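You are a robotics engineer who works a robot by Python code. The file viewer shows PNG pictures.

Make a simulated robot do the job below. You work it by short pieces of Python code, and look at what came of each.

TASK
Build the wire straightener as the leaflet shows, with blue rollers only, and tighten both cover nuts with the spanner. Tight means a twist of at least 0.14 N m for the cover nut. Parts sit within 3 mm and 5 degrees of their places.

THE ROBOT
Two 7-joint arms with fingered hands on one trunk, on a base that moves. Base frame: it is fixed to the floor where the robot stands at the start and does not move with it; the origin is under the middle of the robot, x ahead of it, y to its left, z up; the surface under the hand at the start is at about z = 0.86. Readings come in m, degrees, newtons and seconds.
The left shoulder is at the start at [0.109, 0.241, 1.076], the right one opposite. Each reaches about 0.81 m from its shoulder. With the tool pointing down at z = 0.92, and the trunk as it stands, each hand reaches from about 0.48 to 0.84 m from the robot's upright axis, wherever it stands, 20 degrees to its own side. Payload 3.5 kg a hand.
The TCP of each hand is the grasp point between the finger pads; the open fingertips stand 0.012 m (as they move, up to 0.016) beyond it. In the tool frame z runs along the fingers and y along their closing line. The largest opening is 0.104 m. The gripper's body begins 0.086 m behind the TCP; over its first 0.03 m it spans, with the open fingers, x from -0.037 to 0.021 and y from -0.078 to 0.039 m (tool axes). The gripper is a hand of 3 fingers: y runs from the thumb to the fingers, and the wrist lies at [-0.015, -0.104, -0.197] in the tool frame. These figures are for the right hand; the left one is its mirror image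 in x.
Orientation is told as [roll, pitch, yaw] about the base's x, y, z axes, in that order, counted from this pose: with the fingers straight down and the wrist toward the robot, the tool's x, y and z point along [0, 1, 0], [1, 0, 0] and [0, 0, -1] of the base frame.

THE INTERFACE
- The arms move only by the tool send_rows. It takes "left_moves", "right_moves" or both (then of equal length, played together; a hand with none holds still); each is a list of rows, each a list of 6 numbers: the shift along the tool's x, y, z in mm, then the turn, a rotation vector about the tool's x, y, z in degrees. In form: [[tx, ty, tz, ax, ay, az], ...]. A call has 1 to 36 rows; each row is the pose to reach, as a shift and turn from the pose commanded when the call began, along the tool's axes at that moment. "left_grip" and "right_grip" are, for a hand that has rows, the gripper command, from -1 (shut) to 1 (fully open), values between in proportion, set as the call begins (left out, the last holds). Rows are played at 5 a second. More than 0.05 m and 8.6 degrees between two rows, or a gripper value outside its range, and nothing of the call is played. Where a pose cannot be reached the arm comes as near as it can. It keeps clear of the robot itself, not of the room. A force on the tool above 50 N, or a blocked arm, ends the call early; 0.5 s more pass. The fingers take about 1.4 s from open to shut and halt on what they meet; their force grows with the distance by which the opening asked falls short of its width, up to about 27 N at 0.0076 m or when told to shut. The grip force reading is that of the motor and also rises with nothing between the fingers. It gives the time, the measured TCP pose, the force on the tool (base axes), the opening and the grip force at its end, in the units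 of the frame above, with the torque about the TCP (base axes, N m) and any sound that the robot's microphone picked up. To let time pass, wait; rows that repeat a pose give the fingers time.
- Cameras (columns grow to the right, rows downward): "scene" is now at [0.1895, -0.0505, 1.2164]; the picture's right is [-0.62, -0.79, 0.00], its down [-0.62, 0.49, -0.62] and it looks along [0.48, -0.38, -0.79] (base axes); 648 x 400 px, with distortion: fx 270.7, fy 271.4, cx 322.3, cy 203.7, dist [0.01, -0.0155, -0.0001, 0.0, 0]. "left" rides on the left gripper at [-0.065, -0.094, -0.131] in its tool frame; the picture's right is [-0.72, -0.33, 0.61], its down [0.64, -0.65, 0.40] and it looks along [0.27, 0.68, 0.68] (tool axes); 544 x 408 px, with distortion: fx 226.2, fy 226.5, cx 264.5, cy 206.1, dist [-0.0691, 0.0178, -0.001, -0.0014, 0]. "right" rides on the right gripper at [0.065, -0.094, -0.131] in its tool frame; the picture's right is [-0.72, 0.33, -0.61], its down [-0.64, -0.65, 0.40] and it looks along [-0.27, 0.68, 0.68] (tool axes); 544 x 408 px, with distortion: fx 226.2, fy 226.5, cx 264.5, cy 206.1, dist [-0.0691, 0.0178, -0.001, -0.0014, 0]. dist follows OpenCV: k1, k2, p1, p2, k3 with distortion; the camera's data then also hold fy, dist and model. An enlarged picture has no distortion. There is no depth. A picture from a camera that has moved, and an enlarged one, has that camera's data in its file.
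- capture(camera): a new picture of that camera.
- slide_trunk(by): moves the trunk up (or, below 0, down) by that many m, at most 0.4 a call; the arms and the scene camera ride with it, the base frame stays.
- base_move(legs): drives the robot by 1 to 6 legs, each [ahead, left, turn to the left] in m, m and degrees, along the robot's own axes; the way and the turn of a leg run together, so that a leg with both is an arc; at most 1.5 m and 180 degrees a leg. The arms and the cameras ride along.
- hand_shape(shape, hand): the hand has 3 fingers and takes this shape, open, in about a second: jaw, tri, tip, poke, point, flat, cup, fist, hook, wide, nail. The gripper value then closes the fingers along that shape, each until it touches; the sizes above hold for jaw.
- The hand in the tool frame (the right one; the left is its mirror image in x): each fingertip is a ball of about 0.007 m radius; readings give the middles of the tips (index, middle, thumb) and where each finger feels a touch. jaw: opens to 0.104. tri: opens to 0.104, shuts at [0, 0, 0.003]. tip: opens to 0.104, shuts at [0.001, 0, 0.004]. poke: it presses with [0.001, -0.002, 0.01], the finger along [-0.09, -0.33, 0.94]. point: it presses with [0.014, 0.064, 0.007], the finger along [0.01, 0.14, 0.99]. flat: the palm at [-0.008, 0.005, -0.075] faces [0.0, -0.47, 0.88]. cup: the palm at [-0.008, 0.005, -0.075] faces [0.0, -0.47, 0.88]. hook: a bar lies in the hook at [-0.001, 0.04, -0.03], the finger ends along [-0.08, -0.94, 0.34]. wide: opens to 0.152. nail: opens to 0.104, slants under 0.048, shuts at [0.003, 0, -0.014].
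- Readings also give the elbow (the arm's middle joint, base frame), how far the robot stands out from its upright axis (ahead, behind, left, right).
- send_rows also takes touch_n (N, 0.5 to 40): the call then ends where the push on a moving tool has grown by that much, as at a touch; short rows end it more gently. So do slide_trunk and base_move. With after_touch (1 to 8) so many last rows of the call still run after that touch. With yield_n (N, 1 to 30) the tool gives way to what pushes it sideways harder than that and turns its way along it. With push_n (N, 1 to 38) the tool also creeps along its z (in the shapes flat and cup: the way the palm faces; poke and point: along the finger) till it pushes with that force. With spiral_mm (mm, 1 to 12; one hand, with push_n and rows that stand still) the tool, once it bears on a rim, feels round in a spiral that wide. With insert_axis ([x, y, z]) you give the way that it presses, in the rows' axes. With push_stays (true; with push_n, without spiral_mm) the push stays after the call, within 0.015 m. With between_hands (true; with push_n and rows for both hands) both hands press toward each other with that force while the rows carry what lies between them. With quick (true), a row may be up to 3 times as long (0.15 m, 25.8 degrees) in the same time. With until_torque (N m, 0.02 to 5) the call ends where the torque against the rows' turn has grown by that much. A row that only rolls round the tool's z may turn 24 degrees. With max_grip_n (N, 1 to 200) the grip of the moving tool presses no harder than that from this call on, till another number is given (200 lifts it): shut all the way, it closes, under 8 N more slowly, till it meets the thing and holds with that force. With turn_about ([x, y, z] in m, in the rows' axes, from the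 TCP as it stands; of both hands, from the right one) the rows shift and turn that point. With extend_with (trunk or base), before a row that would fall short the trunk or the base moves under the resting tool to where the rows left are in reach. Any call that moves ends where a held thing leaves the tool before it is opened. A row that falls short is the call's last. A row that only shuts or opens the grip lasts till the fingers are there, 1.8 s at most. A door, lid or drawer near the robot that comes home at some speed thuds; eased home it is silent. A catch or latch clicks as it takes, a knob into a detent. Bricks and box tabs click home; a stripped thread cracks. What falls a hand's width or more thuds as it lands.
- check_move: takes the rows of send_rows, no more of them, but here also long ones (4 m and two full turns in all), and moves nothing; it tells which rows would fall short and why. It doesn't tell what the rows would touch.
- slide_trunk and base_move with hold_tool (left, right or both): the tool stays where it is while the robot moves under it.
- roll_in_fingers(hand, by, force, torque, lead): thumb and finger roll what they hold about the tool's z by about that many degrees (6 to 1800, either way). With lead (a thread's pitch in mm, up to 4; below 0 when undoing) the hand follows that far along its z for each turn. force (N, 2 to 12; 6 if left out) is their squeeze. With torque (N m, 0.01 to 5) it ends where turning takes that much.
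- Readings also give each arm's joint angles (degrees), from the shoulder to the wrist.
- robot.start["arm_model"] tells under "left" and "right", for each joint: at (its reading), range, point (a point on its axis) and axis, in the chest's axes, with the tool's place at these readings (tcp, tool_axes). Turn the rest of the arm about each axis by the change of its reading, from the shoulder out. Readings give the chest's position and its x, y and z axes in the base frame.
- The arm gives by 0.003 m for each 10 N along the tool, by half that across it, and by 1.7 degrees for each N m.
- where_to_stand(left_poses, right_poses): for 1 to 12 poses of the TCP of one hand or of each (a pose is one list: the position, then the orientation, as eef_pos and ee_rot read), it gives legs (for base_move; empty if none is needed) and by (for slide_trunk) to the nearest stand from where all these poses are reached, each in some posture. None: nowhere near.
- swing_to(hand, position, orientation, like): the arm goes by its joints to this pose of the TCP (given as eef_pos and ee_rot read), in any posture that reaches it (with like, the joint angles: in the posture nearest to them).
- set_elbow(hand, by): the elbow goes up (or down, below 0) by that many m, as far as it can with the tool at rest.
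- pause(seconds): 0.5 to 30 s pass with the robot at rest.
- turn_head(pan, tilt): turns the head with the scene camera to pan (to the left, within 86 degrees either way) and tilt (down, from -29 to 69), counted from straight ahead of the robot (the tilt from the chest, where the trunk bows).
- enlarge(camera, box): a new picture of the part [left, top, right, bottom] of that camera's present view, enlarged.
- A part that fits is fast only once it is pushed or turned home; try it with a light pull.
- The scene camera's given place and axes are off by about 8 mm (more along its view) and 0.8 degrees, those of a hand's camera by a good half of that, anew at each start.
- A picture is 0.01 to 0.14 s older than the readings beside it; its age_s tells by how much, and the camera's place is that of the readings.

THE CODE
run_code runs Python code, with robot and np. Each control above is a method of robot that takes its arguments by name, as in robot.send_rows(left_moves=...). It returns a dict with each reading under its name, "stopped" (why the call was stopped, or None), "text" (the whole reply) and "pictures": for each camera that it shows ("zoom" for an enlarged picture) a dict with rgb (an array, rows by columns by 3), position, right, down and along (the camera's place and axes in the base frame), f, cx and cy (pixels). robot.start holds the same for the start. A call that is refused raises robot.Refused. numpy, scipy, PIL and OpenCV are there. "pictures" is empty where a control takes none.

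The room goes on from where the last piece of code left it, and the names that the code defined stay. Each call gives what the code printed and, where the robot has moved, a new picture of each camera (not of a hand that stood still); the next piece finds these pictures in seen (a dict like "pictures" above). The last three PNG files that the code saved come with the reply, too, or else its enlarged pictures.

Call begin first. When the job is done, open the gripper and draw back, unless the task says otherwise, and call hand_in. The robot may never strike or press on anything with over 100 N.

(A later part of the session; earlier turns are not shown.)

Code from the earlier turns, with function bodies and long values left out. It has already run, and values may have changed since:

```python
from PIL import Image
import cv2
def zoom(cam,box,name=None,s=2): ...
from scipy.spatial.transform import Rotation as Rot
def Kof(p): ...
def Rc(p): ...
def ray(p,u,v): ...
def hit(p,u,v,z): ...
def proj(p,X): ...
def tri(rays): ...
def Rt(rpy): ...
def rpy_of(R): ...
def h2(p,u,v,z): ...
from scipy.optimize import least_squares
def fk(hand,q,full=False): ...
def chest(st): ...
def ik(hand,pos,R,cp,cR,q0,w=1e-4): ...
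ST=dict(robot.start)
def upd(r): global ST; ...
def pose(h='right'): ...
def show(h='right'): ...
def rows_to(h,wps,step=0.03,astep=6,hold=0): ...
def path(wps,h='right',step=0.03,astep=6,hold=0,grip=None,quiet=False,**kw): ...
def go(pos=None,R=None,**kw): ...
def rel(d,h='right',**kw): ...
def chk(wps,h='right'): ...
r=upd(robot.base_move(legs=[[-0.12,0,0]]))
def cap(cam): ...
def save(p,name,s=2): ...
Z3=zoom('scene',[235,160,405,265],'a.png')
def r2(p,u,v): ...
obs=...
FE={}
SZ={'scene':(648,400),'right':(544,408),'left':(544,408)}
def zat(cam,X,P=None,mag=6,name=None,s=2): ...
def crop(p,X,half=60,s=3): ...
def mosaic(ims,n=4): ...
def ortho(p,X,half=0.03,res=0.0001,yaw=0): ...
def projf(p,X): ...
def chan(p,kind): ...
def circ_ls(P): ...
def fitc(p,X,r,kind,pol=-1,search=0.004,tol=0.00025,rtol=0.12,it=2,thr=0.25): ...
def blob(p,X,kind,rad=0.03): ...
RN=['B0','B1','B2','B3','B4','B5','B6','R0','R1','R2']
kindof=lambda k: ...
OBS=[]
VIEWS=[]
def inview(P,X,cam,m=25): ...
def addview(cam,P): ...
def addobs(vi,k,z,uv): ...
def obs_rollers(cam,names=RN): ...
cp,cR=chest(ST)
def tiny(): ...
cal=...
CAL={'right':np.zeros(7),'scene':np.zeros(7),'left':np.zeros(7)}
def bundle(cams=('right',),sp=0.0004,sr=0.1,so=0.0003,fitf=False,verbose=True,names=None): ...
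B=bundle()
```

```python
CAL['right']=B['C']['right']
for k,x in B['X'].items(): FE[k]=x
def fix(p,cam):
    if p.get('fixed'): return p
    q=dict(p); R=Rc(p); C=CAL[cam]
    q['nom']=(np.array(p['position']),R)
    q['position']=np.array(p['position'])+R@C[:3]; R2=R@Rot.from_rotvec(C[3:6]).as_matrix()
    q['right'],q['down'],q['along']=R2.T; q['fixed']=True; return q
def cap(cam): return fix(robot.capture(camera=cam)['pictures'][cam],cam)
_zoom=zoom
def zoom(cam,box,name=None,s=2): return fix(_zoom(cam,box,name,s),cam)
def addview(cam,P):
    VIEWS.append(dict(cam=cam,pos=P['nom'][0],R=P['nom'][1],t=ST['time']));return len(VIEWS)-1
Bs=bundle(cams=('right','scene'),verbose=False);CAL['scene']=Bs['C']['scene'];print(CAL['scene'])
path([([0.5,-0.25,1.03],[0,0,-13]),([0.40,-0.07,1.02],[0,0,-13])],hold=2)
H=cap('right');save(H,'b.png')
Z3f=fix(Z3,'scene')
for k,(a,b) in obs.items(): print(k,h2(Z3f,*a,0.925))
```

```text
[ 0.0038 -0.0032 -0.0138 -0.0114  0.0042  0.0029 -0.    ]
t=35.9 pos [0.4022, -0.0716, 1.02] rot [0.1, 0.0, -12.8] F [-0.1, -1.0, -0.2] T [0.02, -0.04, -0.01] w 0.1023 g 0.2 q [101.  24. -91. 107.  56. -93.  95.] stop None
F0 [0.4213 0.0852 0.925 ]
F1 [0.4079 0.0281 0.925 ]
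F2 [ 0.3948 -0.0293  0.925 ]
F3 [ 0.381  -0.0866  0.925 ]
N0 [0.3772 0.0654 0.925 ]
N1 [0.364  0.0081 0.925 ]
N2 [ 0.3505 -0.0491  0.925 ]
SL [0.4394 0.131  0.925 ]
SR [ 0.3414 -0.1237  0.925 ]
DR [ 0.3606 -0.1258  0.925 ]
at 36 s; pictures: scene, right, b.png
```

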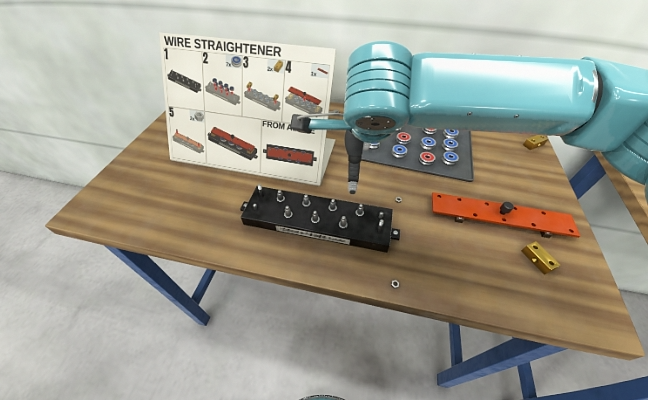

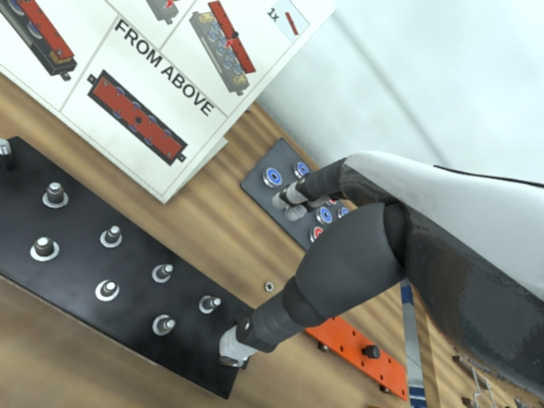

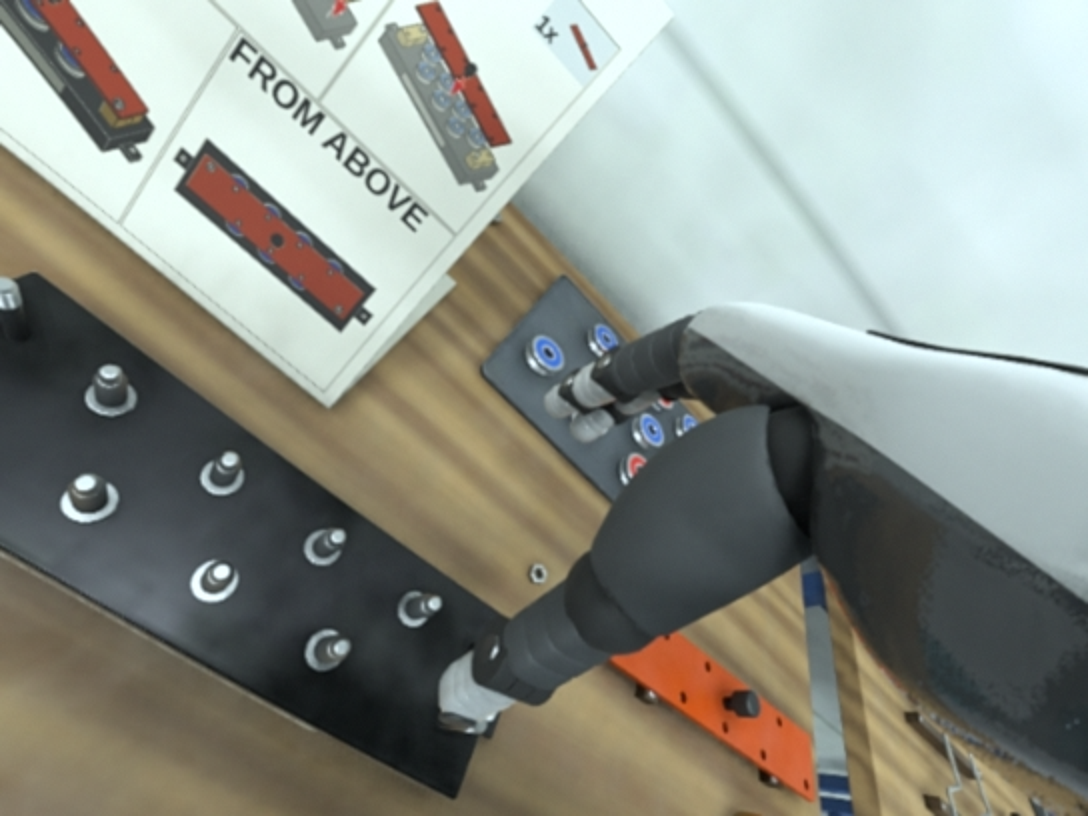

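```python
wo={'F0':((349,289),(111,398)),'F1':((544,324),(222,477)),'F2':((745,360),(323,547)),'F3':((952,396),(416,609)),'N0':((407,410),(90,502)),'N1':((612,448),(214,581)),'N2':((824,487),(326,650))}
WN=[]
for k,(a,b) in wo.items():
    X,e=tri([r2(Z3f,*a),r2(H,*b)]);FE['w'+k]=X;WN.append('w'+k);print(k,X,np.round(e,4))
zw=np.mean([FE[k][2] for k in WN])
ims=[]
for k in WN:
    FE[k][2]=zw
    z=zat('right',FE[k],H,mag=5); f=fitc(z,FE[k],0.009,'g',search=0.003,rtol=0.15,tol=0.00015)
    print(k,f)
    o=ortho(z,f['X'],0.016,0.0001); cv2.circle(o,(160,160),int(f['r']/0.0001),(255,0,0),1); ims.append(o)
save(mosaic(ims),'a.png',1)
```

```text
F0 [0.4289 0.0882 0.8924] [0.0011 0.0011]
F1 [0.4166 0.0299 0.89  ] [0.0011 0.0011]
F2 [ 0.4037 -0.0294  0.8882] [0.0008 0.0008]
F3 [ 0.3893 -0.0891  0.8897] [0. 0.]
N0 [0.3842 0.0678 0.8914] [0.0011 0.0011]
N1 [0.3713 0.0094 0.8897] [0.0011 0.0011]
N2 [ 0.3576 -0.05    0.8895] [0.0006 0.0006]
wF0 {'X': array([0.4307, 0.0899, 0.8901]), 'r': np.float64(0.009151194967722424), 'n': np.float64(0.75), 'e': np.float64(3.1963034795934355e-05), 'uv': array([271.3872, 193.1664])}
wF1 {'X': array([0.4168, 0.0306, 0.8901]), 'r': np.float64(0.009116933919228416), 'n': np.float64(0.7416666666666667), 'e': np.float64(2.9184028697169773e-05), 'uv': array([275.8735, 198.4891])}
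wF2 {'X': array([ 0.4029, -0.0287,  0.8901]), 'r': np.float64(0.009106068603569346), 'n': np.float64(0.7416666666666667), 'e': np.float64(3.435243001895989e-05), 'uv': array([274.3943, 202.2633])}
wF3 {'X': array([ 0.389 , -0.0881,  0.8901]), 'r': np.float64(0.009147397981915216), 'n': np.float64(0.7583333333333333), 'e': np.float64(3.727818191836893e-05), 'uv': array([273.612 , 199.2072])}
wN0 {'X': array([0.3852, 0.0693, 0.8901]), 'r': np.float64(0.00906292124530724), 'n': np.float64(0.75), 'e': np.float64(3.441408392955182e-05), 'uv': array([227.4372, 194.1416])}
wN1 {'X': array([0.3712, 0.01  , 0.8901]), 'r': np.float64(0.009017809888113806), 'n': np.float64(0.8416666666666667), 'e': np.float64(4.087465355085647e-05), 'uv': array([274.5355, 199.232 ])}
wN2 {'X': array([ 0.3573, -0.0494,  0.8901]), 'r': np.float64(0.009082394629696143), 'n': np.float64(0.7666666666666667), 'e': np.float64(3.216115070774853e-05), 'uv': array([274.6631, 199.8389])}
at 36 s; pictures: a.png
```

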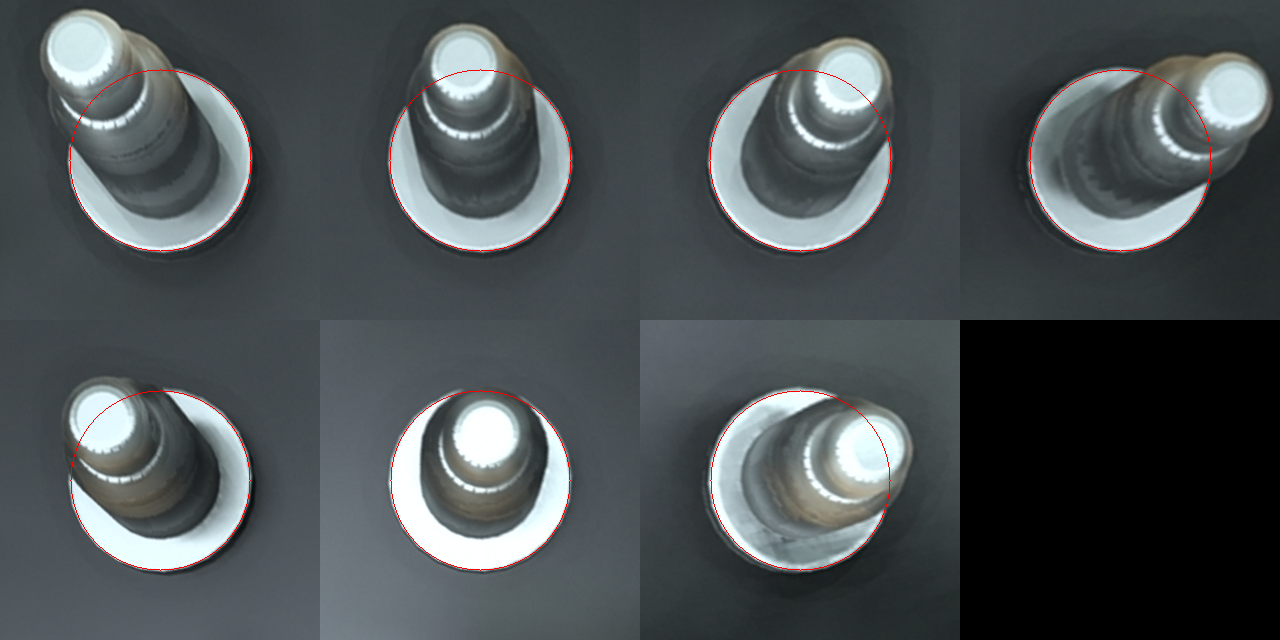

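```python
def obs_all(cam,names=None,quiet=False):
    P=cap(cam); vi=addview(cam,P); got=[]
    for k in (names or WN+RN):
        if not inview(P,FE[k],cam): continue
        z=zat(cam,FE[k],P,mag=5)
        if k[0]=='w':
            f=fitc(z,FE[k],0.009,'g',search=0.003,rtol=0.05,tol=0.00015); ok=f and f['n']>0.55 and abs(f['r']-0.009)<0.0004
        else:
            Y=blob(z,FE[k],kindof(k),0.015)
            if Y is None: continue
            f=fitc(z,Y,0.0156,kindof(k),rtol=0.08,tol=0.0003); ok=f and f['n']>0.75
        if ok: addobs(vi,k,z,f['uv']); got.append(k)
    if not quiet: print(cam,vi,got)
    return vi,P
for k in WN: FE[k][2]=0.893
obs_all('right');obs_all('scene')
KEEP=[]
cal=[([0.40,-0.10,0.99],[0,0,25]),([0.40,-0.13,1.0],[0,0,55]),([0.33,-0.03,1.0],[0,0,10]),([0.40,0.0,0.99],[0,0,-13]),([0.36,-0.08,1.02],[0,-15,0]),([0.42,-0.08,1.02],[15,10,0])]
cp,cR=chest(ST)
for p,e in cal:
    q,er,m=ik('right',p,Rt(e),cp,cR,np.array(ST['right_joint angles']))
    if er>0.001 or m<5: print('skip',p,e,er,m); continue
    go(p,e,hold=2); vi,P=obs_all('right')
    KEEP.append((vi,{k:zat('right',FE[k],P,mag=4) for k in ['SL','SR','DL','DR','F1','N1'] if inview(P,FE[k],'right')}))
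B=bundle(cams=('right','scene'),so=0.0002)
tiny()
```

```text
right 11 ['wF0', 'wF1', 'wF2', 'wF3', 'wN0', 'wN1', 'wN2', 'B0', 'B3']
scene 12 ['wF0', 'wF1', 'wF2', 'wF3', 'wN0', 'wN1', 'wN2', 'B1', 'B3', 'B4', 'B5', 'R0', 'R1']
t=37.7 pos [0.3986, -0.0993, 0.9906] rot [-0.4, -0.2, 24.7] F [0.7, -0.3, -0.1] T [0.04, -0.02, 0.02] w 0.1023 g 0.0 q [ 97.  40. -92. 113.  59. -64.  55.] stop None
right 13 ['wF0', 'wF1', 'wF2', 'wF3', 'wN0', 'wN1', 'wN2', 'B4', 'B5', 'B6', 'R1']
t=39.6 pos [0.398, -0.1301, 1.0009] rot [0.4, 0.1, 55.4] F [-0.3, -0.4, -0.3] T [0.0, 0.01, -0.01] w 0.1023 g 0.1 q [ 98.  47. -91. 103.  90. -53.   1.] stop None
right 14 ['wF0', 'wF1', 'wF2', 'wF3', 'wN0', 'wN1', 'wN2', 'B1', 'B2', 'R0']
t=41.7 pos [0.3322, -0.0306, 0.9982] rot [0.3, -0.4, 9.8] F [0.6, -0.2, -0.3] T [0.01, 0.01, 0.0] w 0.1023 g 0.1 q [100.  25. -93. 122.  54. -86.  89.] stop None
right 15 ['wF0', 'wF1', 'wF2', 'wF3', 'wN0', 'wN1', 'wN2', 'B0']
t=43.0 pos [0.4012, 0.0002, 0.9895] rot [-0.2, 0.4, -12.9] F [-0.5, 0.2, 0.4] T [0.02, -0.03, -0.02] w 0.1023 g 0.1 q [ 98.  10. -93.  97.  54. -93. 100.] stop None
right 16 ['wF0', 'wF1', 'wF2', 'wN0', 'wN1']
t=44.6 pos [0.3585, -0.0794, 1.0211] rot [0.0, -15.2, 0.0] F [0.2, 0.7, -0.8] T [-0.01, -0.01, -0.01] w 0.1023 g 0.0 q [102.  31. -99. 130.  38. -92. 101.] stop None
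right 17 ['wF0', 'wF1', 'wF2', 'wF3', 'wN0', 'wN1', 'wN2', 'B0', 'B1', 'R0']
t=46.1 pos [0.4205, -0.08, 1.0205] rot [14.9, 9.9, 0.0] F [0.4, -0.4, -0.1] T [0.03, -0.03, -0.01] w 0.1023 g 0.0 q [100.  35. -89. 101.  71. -70.  76.] stop None
right 18 ['wF0', 'wF1', 'wF2', 'wF3', 'wN0', 'wN1', 'wN2']
right t mm [-5.9473 -1.9991  8.0879] w deg [0.6945 0.1731 0.6154] df 7.40513032253525e-10 
  sd [0.552  0.4463 0.588 ] [0.0592 0.0535 0.0565] 9.999989502214483e-07
scene t mm [  2.7482  -4.9706 -12.6629] w deg [-0.6771  0.3051  0.3818] df -4.4215284693176095e-11 
  sd [0.8814 1.0115 1.0018] [0.1006 0.0957 0.0883] 9.999999876468083e-07
rms mrad 0.05091273858719626 max 0.20245961463094542 view rms mm [0.4942 0.6897 0.5299] deg [0.0566 0.0359 0.0486]
B0 [ 0.6542 -0.1543  0.8802] [0.39 0.37 0.8 ]
B1 [ 0.6146 -0.2207  0.8803] [0.35 0.33 0.78]
B2 [ 0.737  -0.2307  0.8804] [0.44 0.38 0.81]
B3 [ 0.6475 -0.3082  0.8805] [0.35 0.33 0.79]
B4 [ 0.5837 -0.3513  0.8805] [0.33 0.31 0.8 ]
B5 [ 0.6404 -0.3683  0.8806] [0.36 0.33 0.81]
B6 [ 0.6952 -0.3881  0.8807] [0.41 0.36 0.82]
R0 [ 0.671  -0.2432  0.8804] [0.37 0.35 0.79]
R1 [ 0.583  -0.2889  0.8804] [0.33 0.31 0.78]
R2 [ 0.7165 -0.331   0.8805] [0.42 0.36 0.82]
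wF0 [0.4306 0.0874 0.8929] [0.42 0.49 0.84]
wF1 [0.4167 0.029  0.893 ] [0.38 0.44 0.83]
wF2 [ 0.4028 -0.0294  0.893 ] [0.35 0.4  0.82]
wF3 [ 0.3889 -0.0878  0.893 ] [0.33 0.37 0.81]
wN0 [0.3857 0.0673 0.8929] [0.4  0.48 0.84]
wN1 [0.3718 0.0089 0.893 ] [0.37 0.44 0.83]
wN2 [ 0.3579 -0.0495  0.893 ] [0.35 0.4  0.82]
at 46 s; pictures: scene, right, t.png
```

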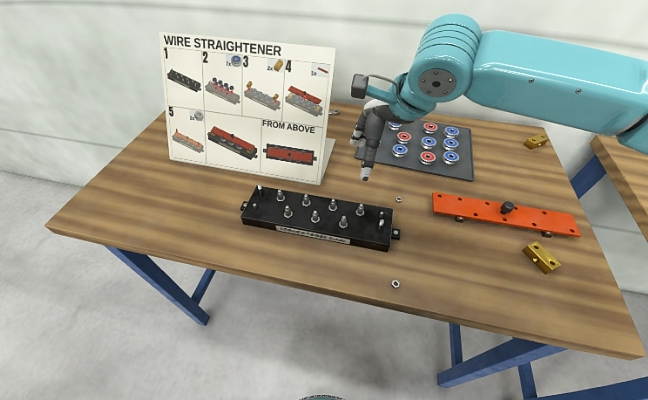

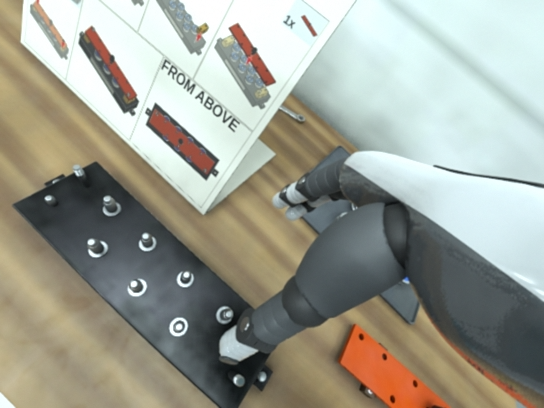

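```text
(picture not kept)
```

```python
CAL['right']=B['C']['right'];CAL['scene']=B['C']['scene']
for k,x in B['X'].items(): FE[k]=x
def withpose(p,pos,R):
    q=dict(p);q['position']=np.array(pos);q['right'],q['down'],q['along']=np.array(R).T;return q
def viewpose(vi,Bn=None):
    Bn=Bn or B; v=VIEWS[vi];V=Bn['V'][vi];C=Bn['C'][v['cam']]
    dR=Rot.from_rotvec(V[3:]).as_matrix();Rv=dR@v['R'];piv=v['R']@np.array([0,0,0.17])
    return v['pos']+V[:3]+piv-dR@piv+Rv@C[:3],Rv@Rot.from_rotvec(C[3:6]).as_matrix()
Wp=np.array([FE[k] for k in WN]); Wm=np.array([[19.5,90],[19.5,30],[19.5,-30],[19.5,-90],[-19.5,60],[-19.5,0],[-19.5,-60]])/1e3
def f(x):
    c,s=np.cos(x[2]),np.sin(x[2]);return (Wm@np.array([[c,s],[-s,c]])+x[:2]-Wp[:,:2]).ravel()
s=least_squares(f,[0.39,0,-0.23]);print(s.x,np.degrees(s.x[2]),s.fun.std())
AC=s.x[:2].copy();AY=np.degrees(s.x[2]);ZW=Wp[:,2].mean()
E1=np.array([np.cos(s.x[2]),np.sin(s.x[2]),0]);E2=np.array([-E1[1],E1[0],0]);EZ=np.array([0,0,1.])
def A(a,b,z): return np.r_[AC,0]+a/1e3*E1+b/1e3*E2+z*EZ
def toA(X): d=np.array(X)-np.r_[AC,0];return np.array([d@E1*1e3,d@E2*1e3,X[2]])
guess={'SL':(19,132,0.932),'SR':(-19,-132,0.932),'DL':(-19,132,0.906),'DR':(19,-132,0.906),'F1':(19.5,30,0.921),'N1':(-19.5,0,0.921)}
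ims=[]
for k,g in guess.items():
    for vi,d in KEEP:
        if k in d:
            z=withpose(d[k],*viewpose(vi)); o=ortho(z,A(*g),0.01,0.0001,AY); cv2.drawMarker(o,(100,100),(255,0,0),cv2.MARKER_CROSS,10); cv2.putText(o,k+' '+str(vi),(2,12),0,0.45,(255,255,0)); ims.append(o)
        else: ims.append(np.zeros((200,200,3),np.uint8))
save(mosaic(ims,6),'a.png',1)
```

```text
[ 0.3908  0.0043 -0.2334] -13.374158615483555 3.076429564882744e-05
at 46 s; pictures: a.png
```

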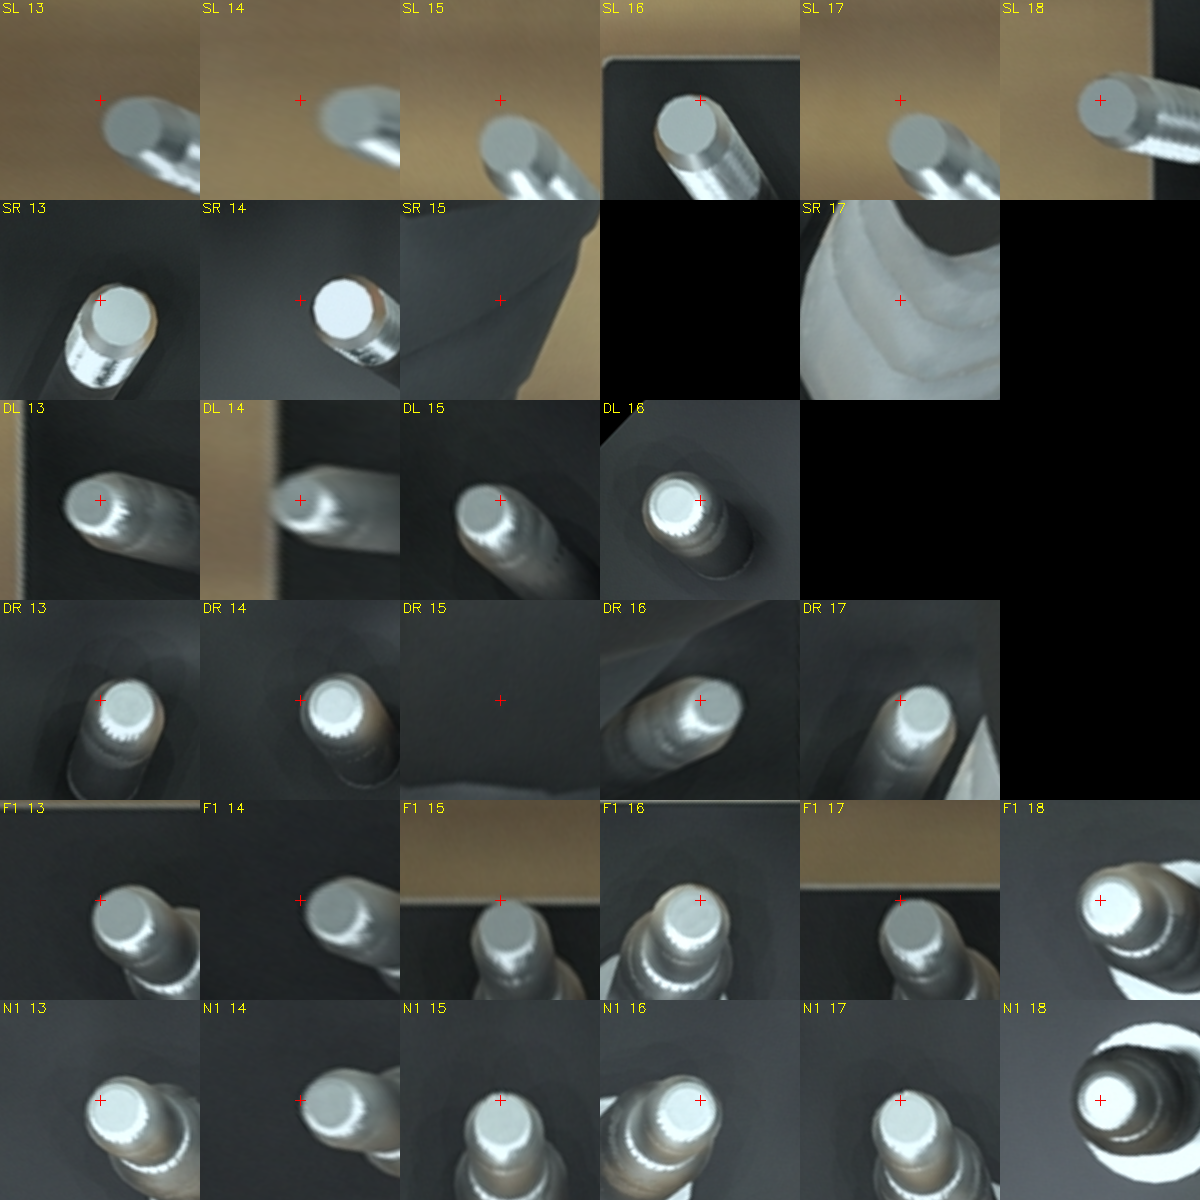

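```python
pk={'SL':{13:(133,127),14:(349,118),15:(509,146),16:(687,125),17:(918,143),18:(1107,106)},'SR':{13:(121,315),14:(343,308)},
'DL':{13:(91,505),15:(483,510),16:(674,503)},'DR':{13:(128,706),14:(335,705),16:(716,703),17:(925,712)},
'F1':{13:(121,913),14:(336,911),15:(505,929),16:(692,914),17:(910,924),18:(1109,903)},'N1':{13:(115,1108),14:(333,1104),15:(500,1122),16:(688,1109),17:(905,1119),18:(1106,1102)}}
for k,d in pk.items():
    rs=[]
    for vi,(u,v) in d.items():
        g=guess[k]; X=A(g[0]-(v%200-100)*0.1,g[1]-(u%200-100)*0.1,g[2]); o=viewpose(vi)[0]; dd=X-o; rs.append((o,dd/np.linalg.norm(dd)))
    X,e=tri(rs);print(k,toA(X),np.round(np.array(e)*1e3,2))
# scene close-ups of loose parts
go([0.42,-0.28,1.03],[0,0,0],hold=1)
H=cap('right');save(H,'b.png')
```

```text
SL [ 19.1458 135.2196   0.9269] [0.06 0.12 0.08 0.07 0.07 0.13]
SR [ -18.8706 -135.0377    0.9272] [0.02 0.02]
DL [-18.774 135.188   0.904] [0.11 0.09 0.08]
DR [  19.2077 -135.1242    0.9043] [0.04 0.13 0.25 0.14]
F1 [19.831  30.2575  0.9175] [0.2  0.16 0.17 0.12 0.15 0.06]
N1 [-19.3704   0.1664   0.9176] [0.17 0.31 0.16 0.13 0.19 0.3 ]
t=48.1 pos [0.42, -0.2805, 1.0288] rot [-0.1, 0.2, 0.0] F [-0.2, -0.1, -0.7] T [-0.04, 0.03, 0.0] w 0.1023 g 0.1 q [102.  62. -91. 112.  64. -70.  55.] stop None
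at 48 s; pictures: scene, right, b.png
```

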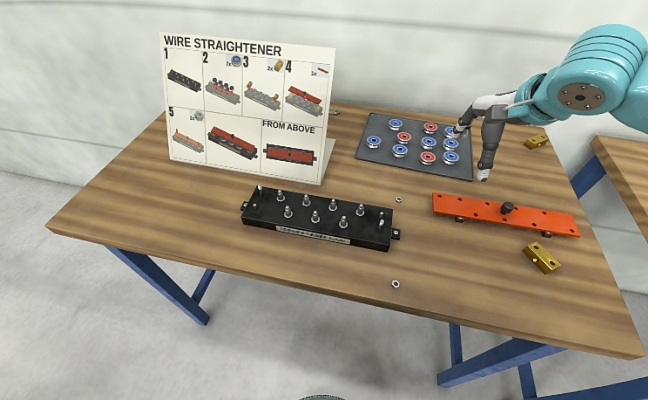

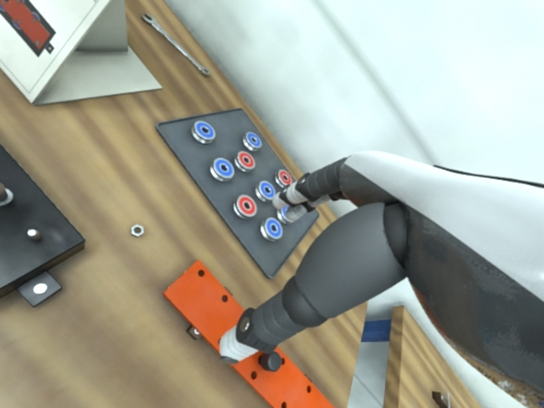

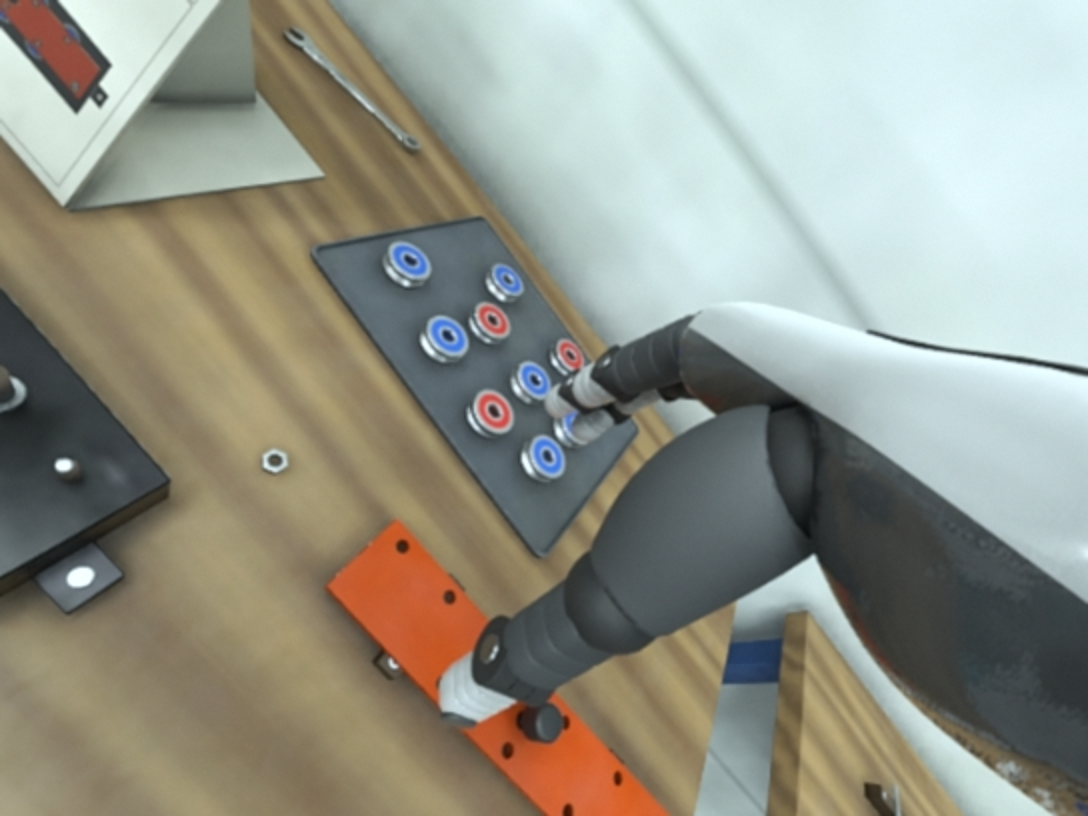

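```python
def side(p,X,half=0.03,res=0.0001):
    # vertical plane through X facing the camera
    d=np.array(X)-p['position'];d[2]=0;d/=np.linalg.norm(d); rt=np.cross(d,EZ)
    n=int(round(half/res)); g=(np.arange(2*n)-n+.5)*res
    V,U=np.meshgrid(-g,g,indexing='ij'); Pw=np.array(X)+U[...,None]*rt+V[...,None]*EZ
    uv=projf(p,Pw.reshape(-1,3)).reshape(2*n,2*n,2).astype(np.float32)
    return cv2.remap(p['rgb'],uv[...,0],uv[...,1],cv2.INTER_CUBIC)
def drawc(img,p,X,r,col=(255,255,0),s=1,R=None):
    th=np.linspace(0,2*np.pi,90); Q=np.c_[np.cos(th),np.sin(th),0*th]*r
    if R is not None: Q=Q@R.T
    uv=(projf(p,np.array(X)+Q)+.5)*s-.5
    cv2.polylines(img,[np.round(uv*16).astype(np.int32)],True,col,1,cv2.LINE_AA,4)
def big(p,s=2): return cv2.resize(p['rgb'],None,fx=s,fy=s,interpolation=cv2.INTER_CUBIC)
z=zat('right',FE['B1'],H,mag=6); f=fitc(z,FE['B1'],0.0156,'blue');print(f, fitc(z,f['X'],0.008,'blue',pol=1,search=0.002,rtol=.3),fitc(z,f['X'],0.006,'g',pol=1,search=0.0015,rtol=.3))
o=ortho(z,f['X'],0.035,0.0001,np.degrees(np.arctan2(*(f['X']-z['position'])[[1,0]])))
d=f['X']-z['position'];print('tan',np.hypot(*d[:2])/-d[2])
save(o,'a.png',1)
z=zat('scene',FE['B0'],mag=6); f=fitc(z,FE['B0'],0.0156,'blue');d=f['X']-z['position'];print('tan',np.hypot(*d[:2])/-d[2])
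save(ortho(z,f['X'],0.05,0.0001,np.degrees(np.arctan2(d[1],d[0]))),'b.png',1)
```

```text
{'X': array([ 0.6145, -0.2197,  0.8803]), 'r': np.float64(0.01594054311417565), 'n': np.float64(1.0), 'e': np.float64(4.146738555483243e-05), 'uv': array([272.1739, 205.0678])} {'X': array([ 0.6145, -0.2197,  0.8803]), 'r': np.float64(0.009016897417597113), 'n': np.float64(1.0), 'e': np.float64(4.421082261268699e-05), 'uv': array([272.1349, 205.0413])} {'X': array([ 0.614 , -0.2197,  0.8803]), 'r': np.float64(0.0062379266780829435), 'n': np.float64(1.0), 'e': np.float64(0.00010819098552787004), 'uv': array([271.2354, 206.0027])}
tan 1.0423475078936102
tan 1.3426794797845774
at 48 s; pictures: a.png, b.png
```

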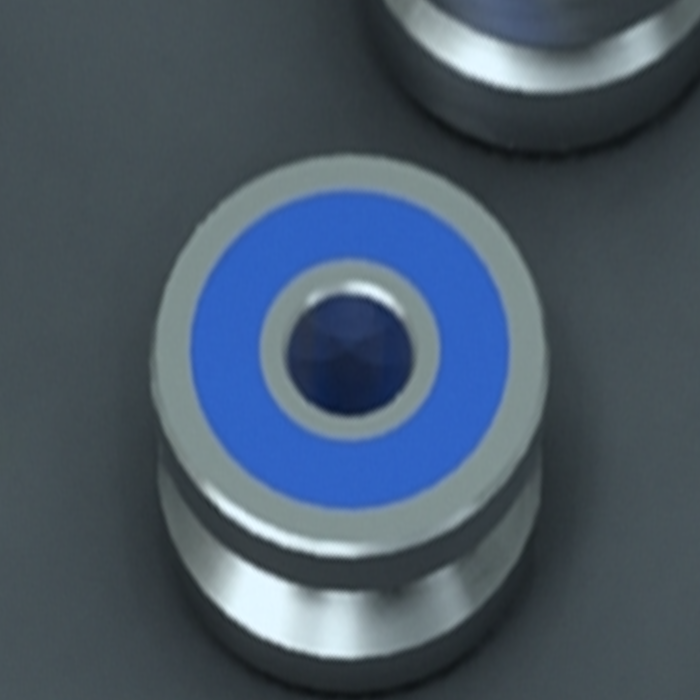

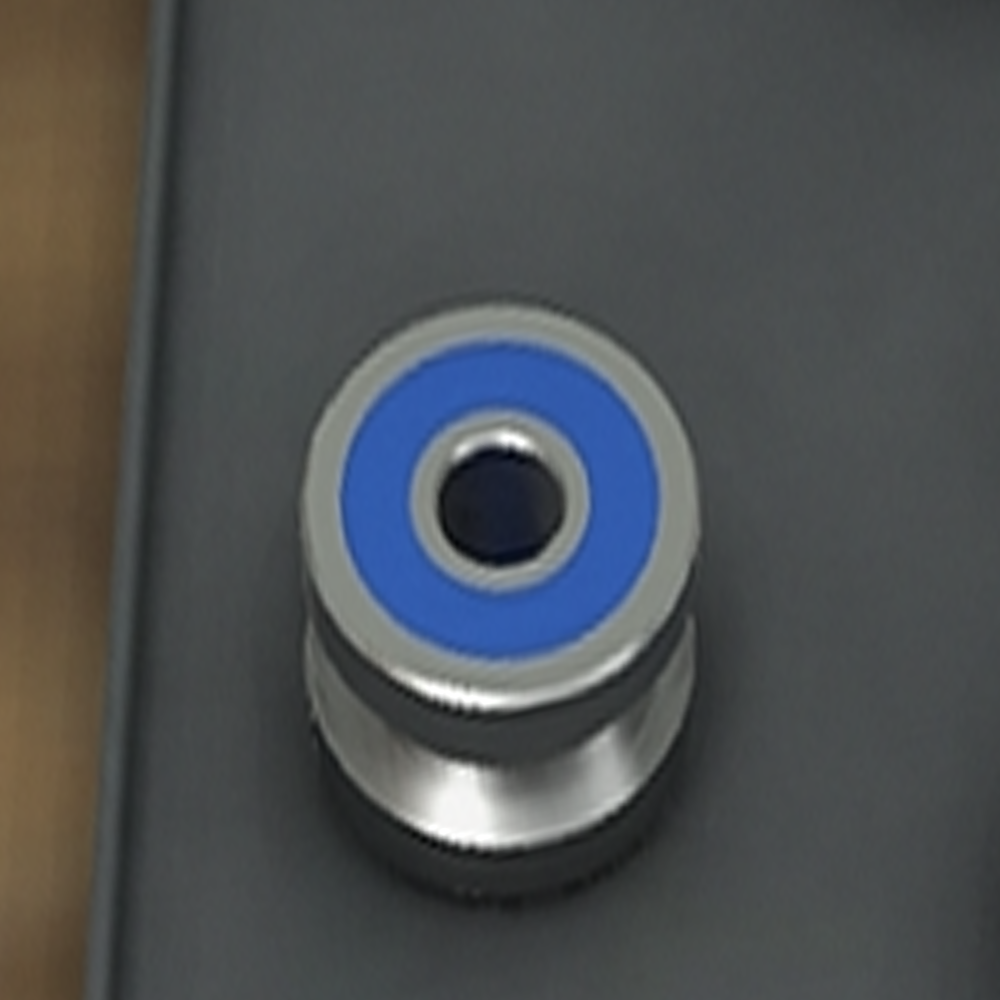

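```python
def grip(g,h='right',n=1,quiet=True,**kw):
    r=upd(robot.send_rows(**{h+'_moves':[[0]*6]*n,h+'_grip':float(g)},**kw))
    if not quiet or r['stopped']: show(h)
    return r
TIPS={}
for sh in ['tri','jaw','tip','nail']:
    upd(robot.hand_shape(shape=sh,hand='right'));TIPS[sh]=[]
    for g in [0.2,0,-0.2,-0.4,-0.6,-0.8,-1]:
        grip(g); TIPS[sh].append((g,ST['right_width'],np.array(ST['right_fingertips'])))
        print(sh,g,ST['right_width'],ST['right_gripper_force'],ST['right_fingertips'])
        if (sh,g) in(('tri',-0.2),('tip',-0.8),('nail',-0.8)):
            p,R=pose(); zat('scene',p+[0,0,0.02],mag=5,name={'tri':'a.png','tip':'b.png','nail':'c.png'}[sh],s=1.3)
print(r['text'][-300:])
upd(robot.hand_shape(shape='tri',hand='right'));grip(0)
```

```text
tri 0.2 0.0614 0.1 [[0.0076, 0.0379, 0.0046], [-0.0085, 0.0392, 0.0043], [0.0, -0.0384, 0.0017]]
tri 0 0.0512 0.0 [[0.0085, 0.0334, 0.004], [-0.0091, 0.0323, 0.0041], [0.0007, -0.0343, 0.0024]]
tri -0.2 0.0402 0.0 [[0.0082, 0.0279, 0.0038], [-0.0091, 0.0264, 0.0038], [0.0, -0.0264, 0.0026]]
tri -0.4 0.0306 0.1 [[0.009, 0.0222, 0.0028], [-0.009, 0.0198, 0.0032], [-0.0002, -0.0184, 0.0023]]
tri -0.6 0.0201 0.0 [[0.0087, 0.0167, 0.0044], [-0.0092, 0.0164, 0.0035], [-0.0006, -0.0147, 0.0018]]
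tri -0.8 0.0105 0.0 [[0.0073, 0.0099, 0.0027], [-0.0087, 0.0106, 0.0033], [-0.0004, -0.0088, 0.0017]]
tri -1 0.0 27.2 [[0.0111, 0.0014, 0.0033], [-0.0087, 0.0024, 0.0034], [0.0006, 0.0, 0.0011]]
jaw 0.2 0.0623 0.1 [[0.0058, 0.0379, 0.0045], [-0.0107, 0.0377, 0.0041], [-0.0009, -0.0377, 0.0033]]
jaw 0 0.0528 0.1 [[0.0057, 0.0327, 0.0036], [-0.0106, 0.0337, 0.0042], [0.0, -0.0349, 0.0032]]
jaw -0.2 0.0416 0.0 [[0.0061, 0.0273, 0.0044], [-0.0109, 0.0278, 0.004], [-0.0004, -0.0287, 0.0032]]
jaw -0.4 0.0305 0.1 [[0.0065, 0.0209, 0.0037], [-0.0112, 0.0237, 0.004], [-0.0001, -0.0207, 0.0018]]
jaw -0.6 0.0199 0.0 [[0.0063, 0.0171, 0.0039], [-0.011, 0.0182, 0.0037], [0.0002, -0.0174, 0.0028]]
jaw -0.8 0.0098 0.1 [[0.0054, 0.008, 0.0031], [-0.0106, 0.0103, 0.0036], [-0.0003, -0.0079, 0.002]]
jaw -1 0.0 26.8 [[0.0061, 0.0049, 0.0038], [-0.0115, 0.004, 0.0033], [-0.0005, -0.0037, 0.0033]]
tip 0.2 0.0607 0.1 [[-0.0004, 0.0369, 0.0044], [-0.0089, -0.0038, -0.0474], [-0.0006, -0.0384, 0.0031]]
tip 0 0.0499 0.2 [[0.0, 0.0316, 0.004], [-0.0089, -0.0038, -0.0474], [-0.0001, -0.0333, 0.0029]]
tip -0.2 0.0411 0.0 [[0.0003, 0.0286, 0.005], [-0.0089, -0.0038, -0.0474], [-0.0002, -0.0278, 0.0027]]
tip -0.4 0.0285 0.1 [[0.0002, 0.0219, 0.0044], [-0.0089, -0.0038, -0.0474], [0.0003, -0.0231, 0.0026]]
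tip -0.6 0.0208 0.0 [[0.0, 0.0159, 0.0039], [-0.0086, -0.0023, -0.0471], [0.0, -0.0168, 0.002]]
tip -0.8 0.0116 0.1 [[0.0004, 0.0097, 0.0029], [-0.0086, -0.0023, -0.0471], [-0.0002, -0.011, 0.0019]]
tip -1 0.0 26.9 [[0.0038, 0.0026, 0.0037], [-0.0087, -0.0029, -0.0493], [-0.0009, -0.0051, 0.002]]
nail 0.2 0.0622 0.0 [[0.0004, 0.0378, -0.0028], [-0.0087, -0.0047, -0.0465], [-0.0003, -0.0393, -0.0041]]
nail 0 0.041 0.0 [[0.0011, 0.0251, -0.0112], [-0.0083, -0.0036, -0.0503], [0.0002, -0.0275, -0.0115]]
nail -0.2 0.0429 0.1 [[0.0011, 0.0278, -0.0137], [-0.0086, -0.0043, -0.0475], [0.0011, -0.0293, -0.0149]]
nail -0.4 0.0319 0.1 [[0.0017, 0.022, -0.0138], [-0.0086, -0.0043, -0.0475], [0.0023, -0.0239, -0.0154]]
nail -0.6 0.0192 0.1 [[0.003, 0.0151, -0.0128], [-0.0091, -0.0037, -0.0472], [0.0021, -0.0172, -0.0155]]
nail -0.8 0.0108 0.0 [[0.0034, 0.0113, -0.0135], [-0.0091, -0.0037, -0.0472], [0.0021, -0.0125, -0.0162]]
nail -1 0.0 24.7 [[0.0041, 0.0038, -0.0132], [-0.0091, -0.0037, -0.0472], [0.0025, -0.0068, -0.0153]]
0824, -0.5081, 1.219]
trunk travel left (down, up): [-0.296, 0.458]
robot x, y, heading: [-0.1189, -0.0015, 0.2]
stands out: [0.534, 0.24, 0.31, 0.585]
chest position: [-0.071, -0.0007, 1.2021]
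chest axes: [[0.9913, 0.0, -0.1314], [0.0, 1.0, 0.0], [0.1314, 0.0, 0.9913]]
head pan, tilt: [-39.9, 42.1]
at 85 s; pictures: scene, right, a.png, b.png, c.png
```

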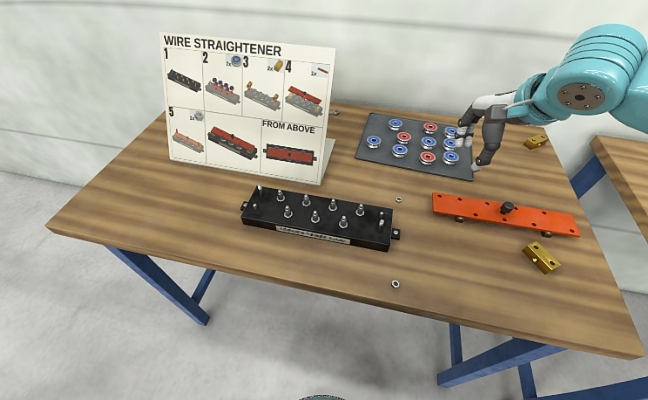

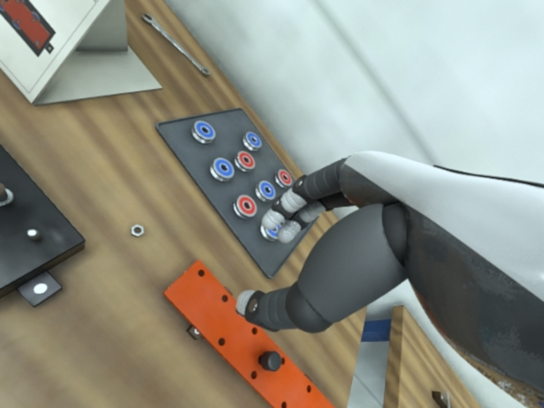

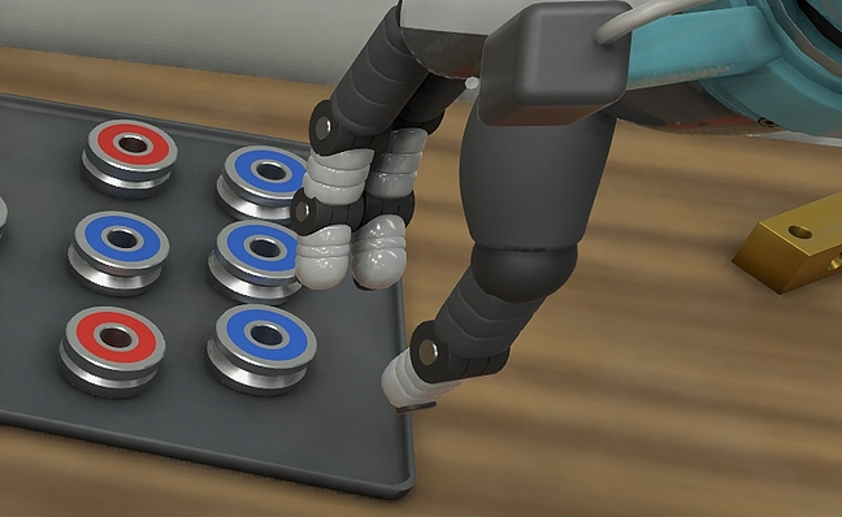

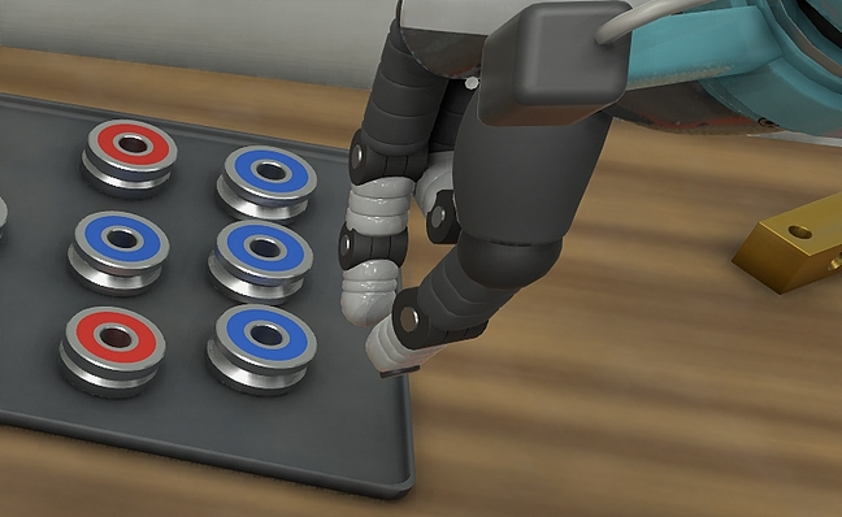

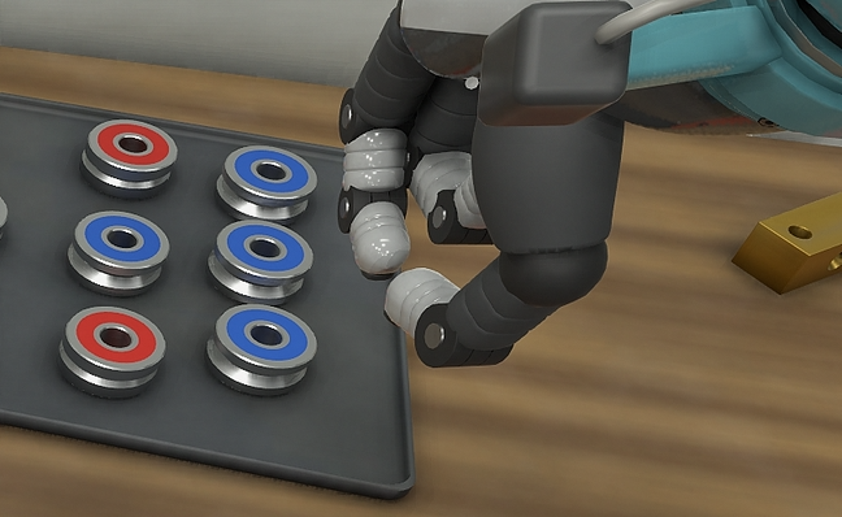

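```python
go([0.45,-0.22,1.17],[0,0,55],step=0.04,astep=7,hold=1)
upd(robot.turn_head(pan=-28,tilt=15))
def prof(name):
    p,R=pose(); z=zat('scene',p+[0,0,0.03],mag=4)
    res=0.00025; y=np.arange(-0.09,0.09,res); zz=np.arange(-0.11,0.02,res)
    Y,Zt=np.meshgrid(y,zz); Pw=p+Y[...,None]*R[:,1]+Zt[...,None]*R[:,2]
    uv=projf(z,Pw.reshape(-1,3)).reshape(*Y.shape,2).astype(np.float32)
    im=cv2.remap(z['rgb'],uv[...,0],uv[...,1],cv2.INTER_CUBIC)
    for a in np.arange(-0.09,0.09,0.01):
        for b in np.arange(-0.11,0.02,0.01): cv2.circle(im,(int(round((a+0.09)/res)),int(round((b+0.11)/res))),1,(255,0,0) if abs(a)<1e-6 or abs(b)<1e-6 else (0,160,0),-1)
    for t in ST['right_fingertips']: cv2.circle(im,(int((t[1]+0.09)/res),int((t[2]+0.11)/res)),28,(255,255,0),1)
    d=p-z['position'];print(R.T@d/np.linalg.norm(d))
    return im
ims=[]
for sh,g in [('tri',-0.1),('tip',-0.1),('tip',-0.72),('nail',-0.72)]:
    upd(robot.hand_shape(shape=sh,hand='right'));grip(g,n=1);grip(g,n=3);ims.append(prof(None));print(ST['right_width'],ST['right_fingertips'])
save(mosaic(ims,2),'a.png',1)
upd(robot.hand_shape(shape='tri',hand='right'));grip(0)
```

```text
t=87.1 pos [0.4496, -0.2174, 1.1707] rot [-0.2, 0.0, 55.0] F [0.4, 0.4, -0.6] T [-0.03, 0.02, 0.02] w 0.0511 g 0.0 q [110.  45. -78.  78. 107. -78. -19.] stop None
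[-0.858   0.1932  0.4759]
0.0461 [[0.0081, 0.0299, 0.0041], [-0.0088, 0.0299, 0.0037], [-0.0003, -0.0314, 0.0037]]
[-0.8589  0.1932  0.4744]
0.0472 [[-0.0002, 0.0296, 0.004], [-0.0089, -0.0029, -0.0472], [-0.0002, -0.0316, 0.0023]]
[-0.858   0.1932  0.4759]
0.0129 [[0.0006, 0.0145, 0.0046], [-0.0089, -0.0029, -0.0472], [-0.0002, -0.0165, 0.0029]]
[-0.858   0.1932  0.4759]
0.0142 [[0.0025, 0.0147, -0.0139], [-0.0089, -0.0029, -0.0472], [0.0026, -0.0149, -0.0154]]
at 104 s; pictures: scene, right, a.png
```

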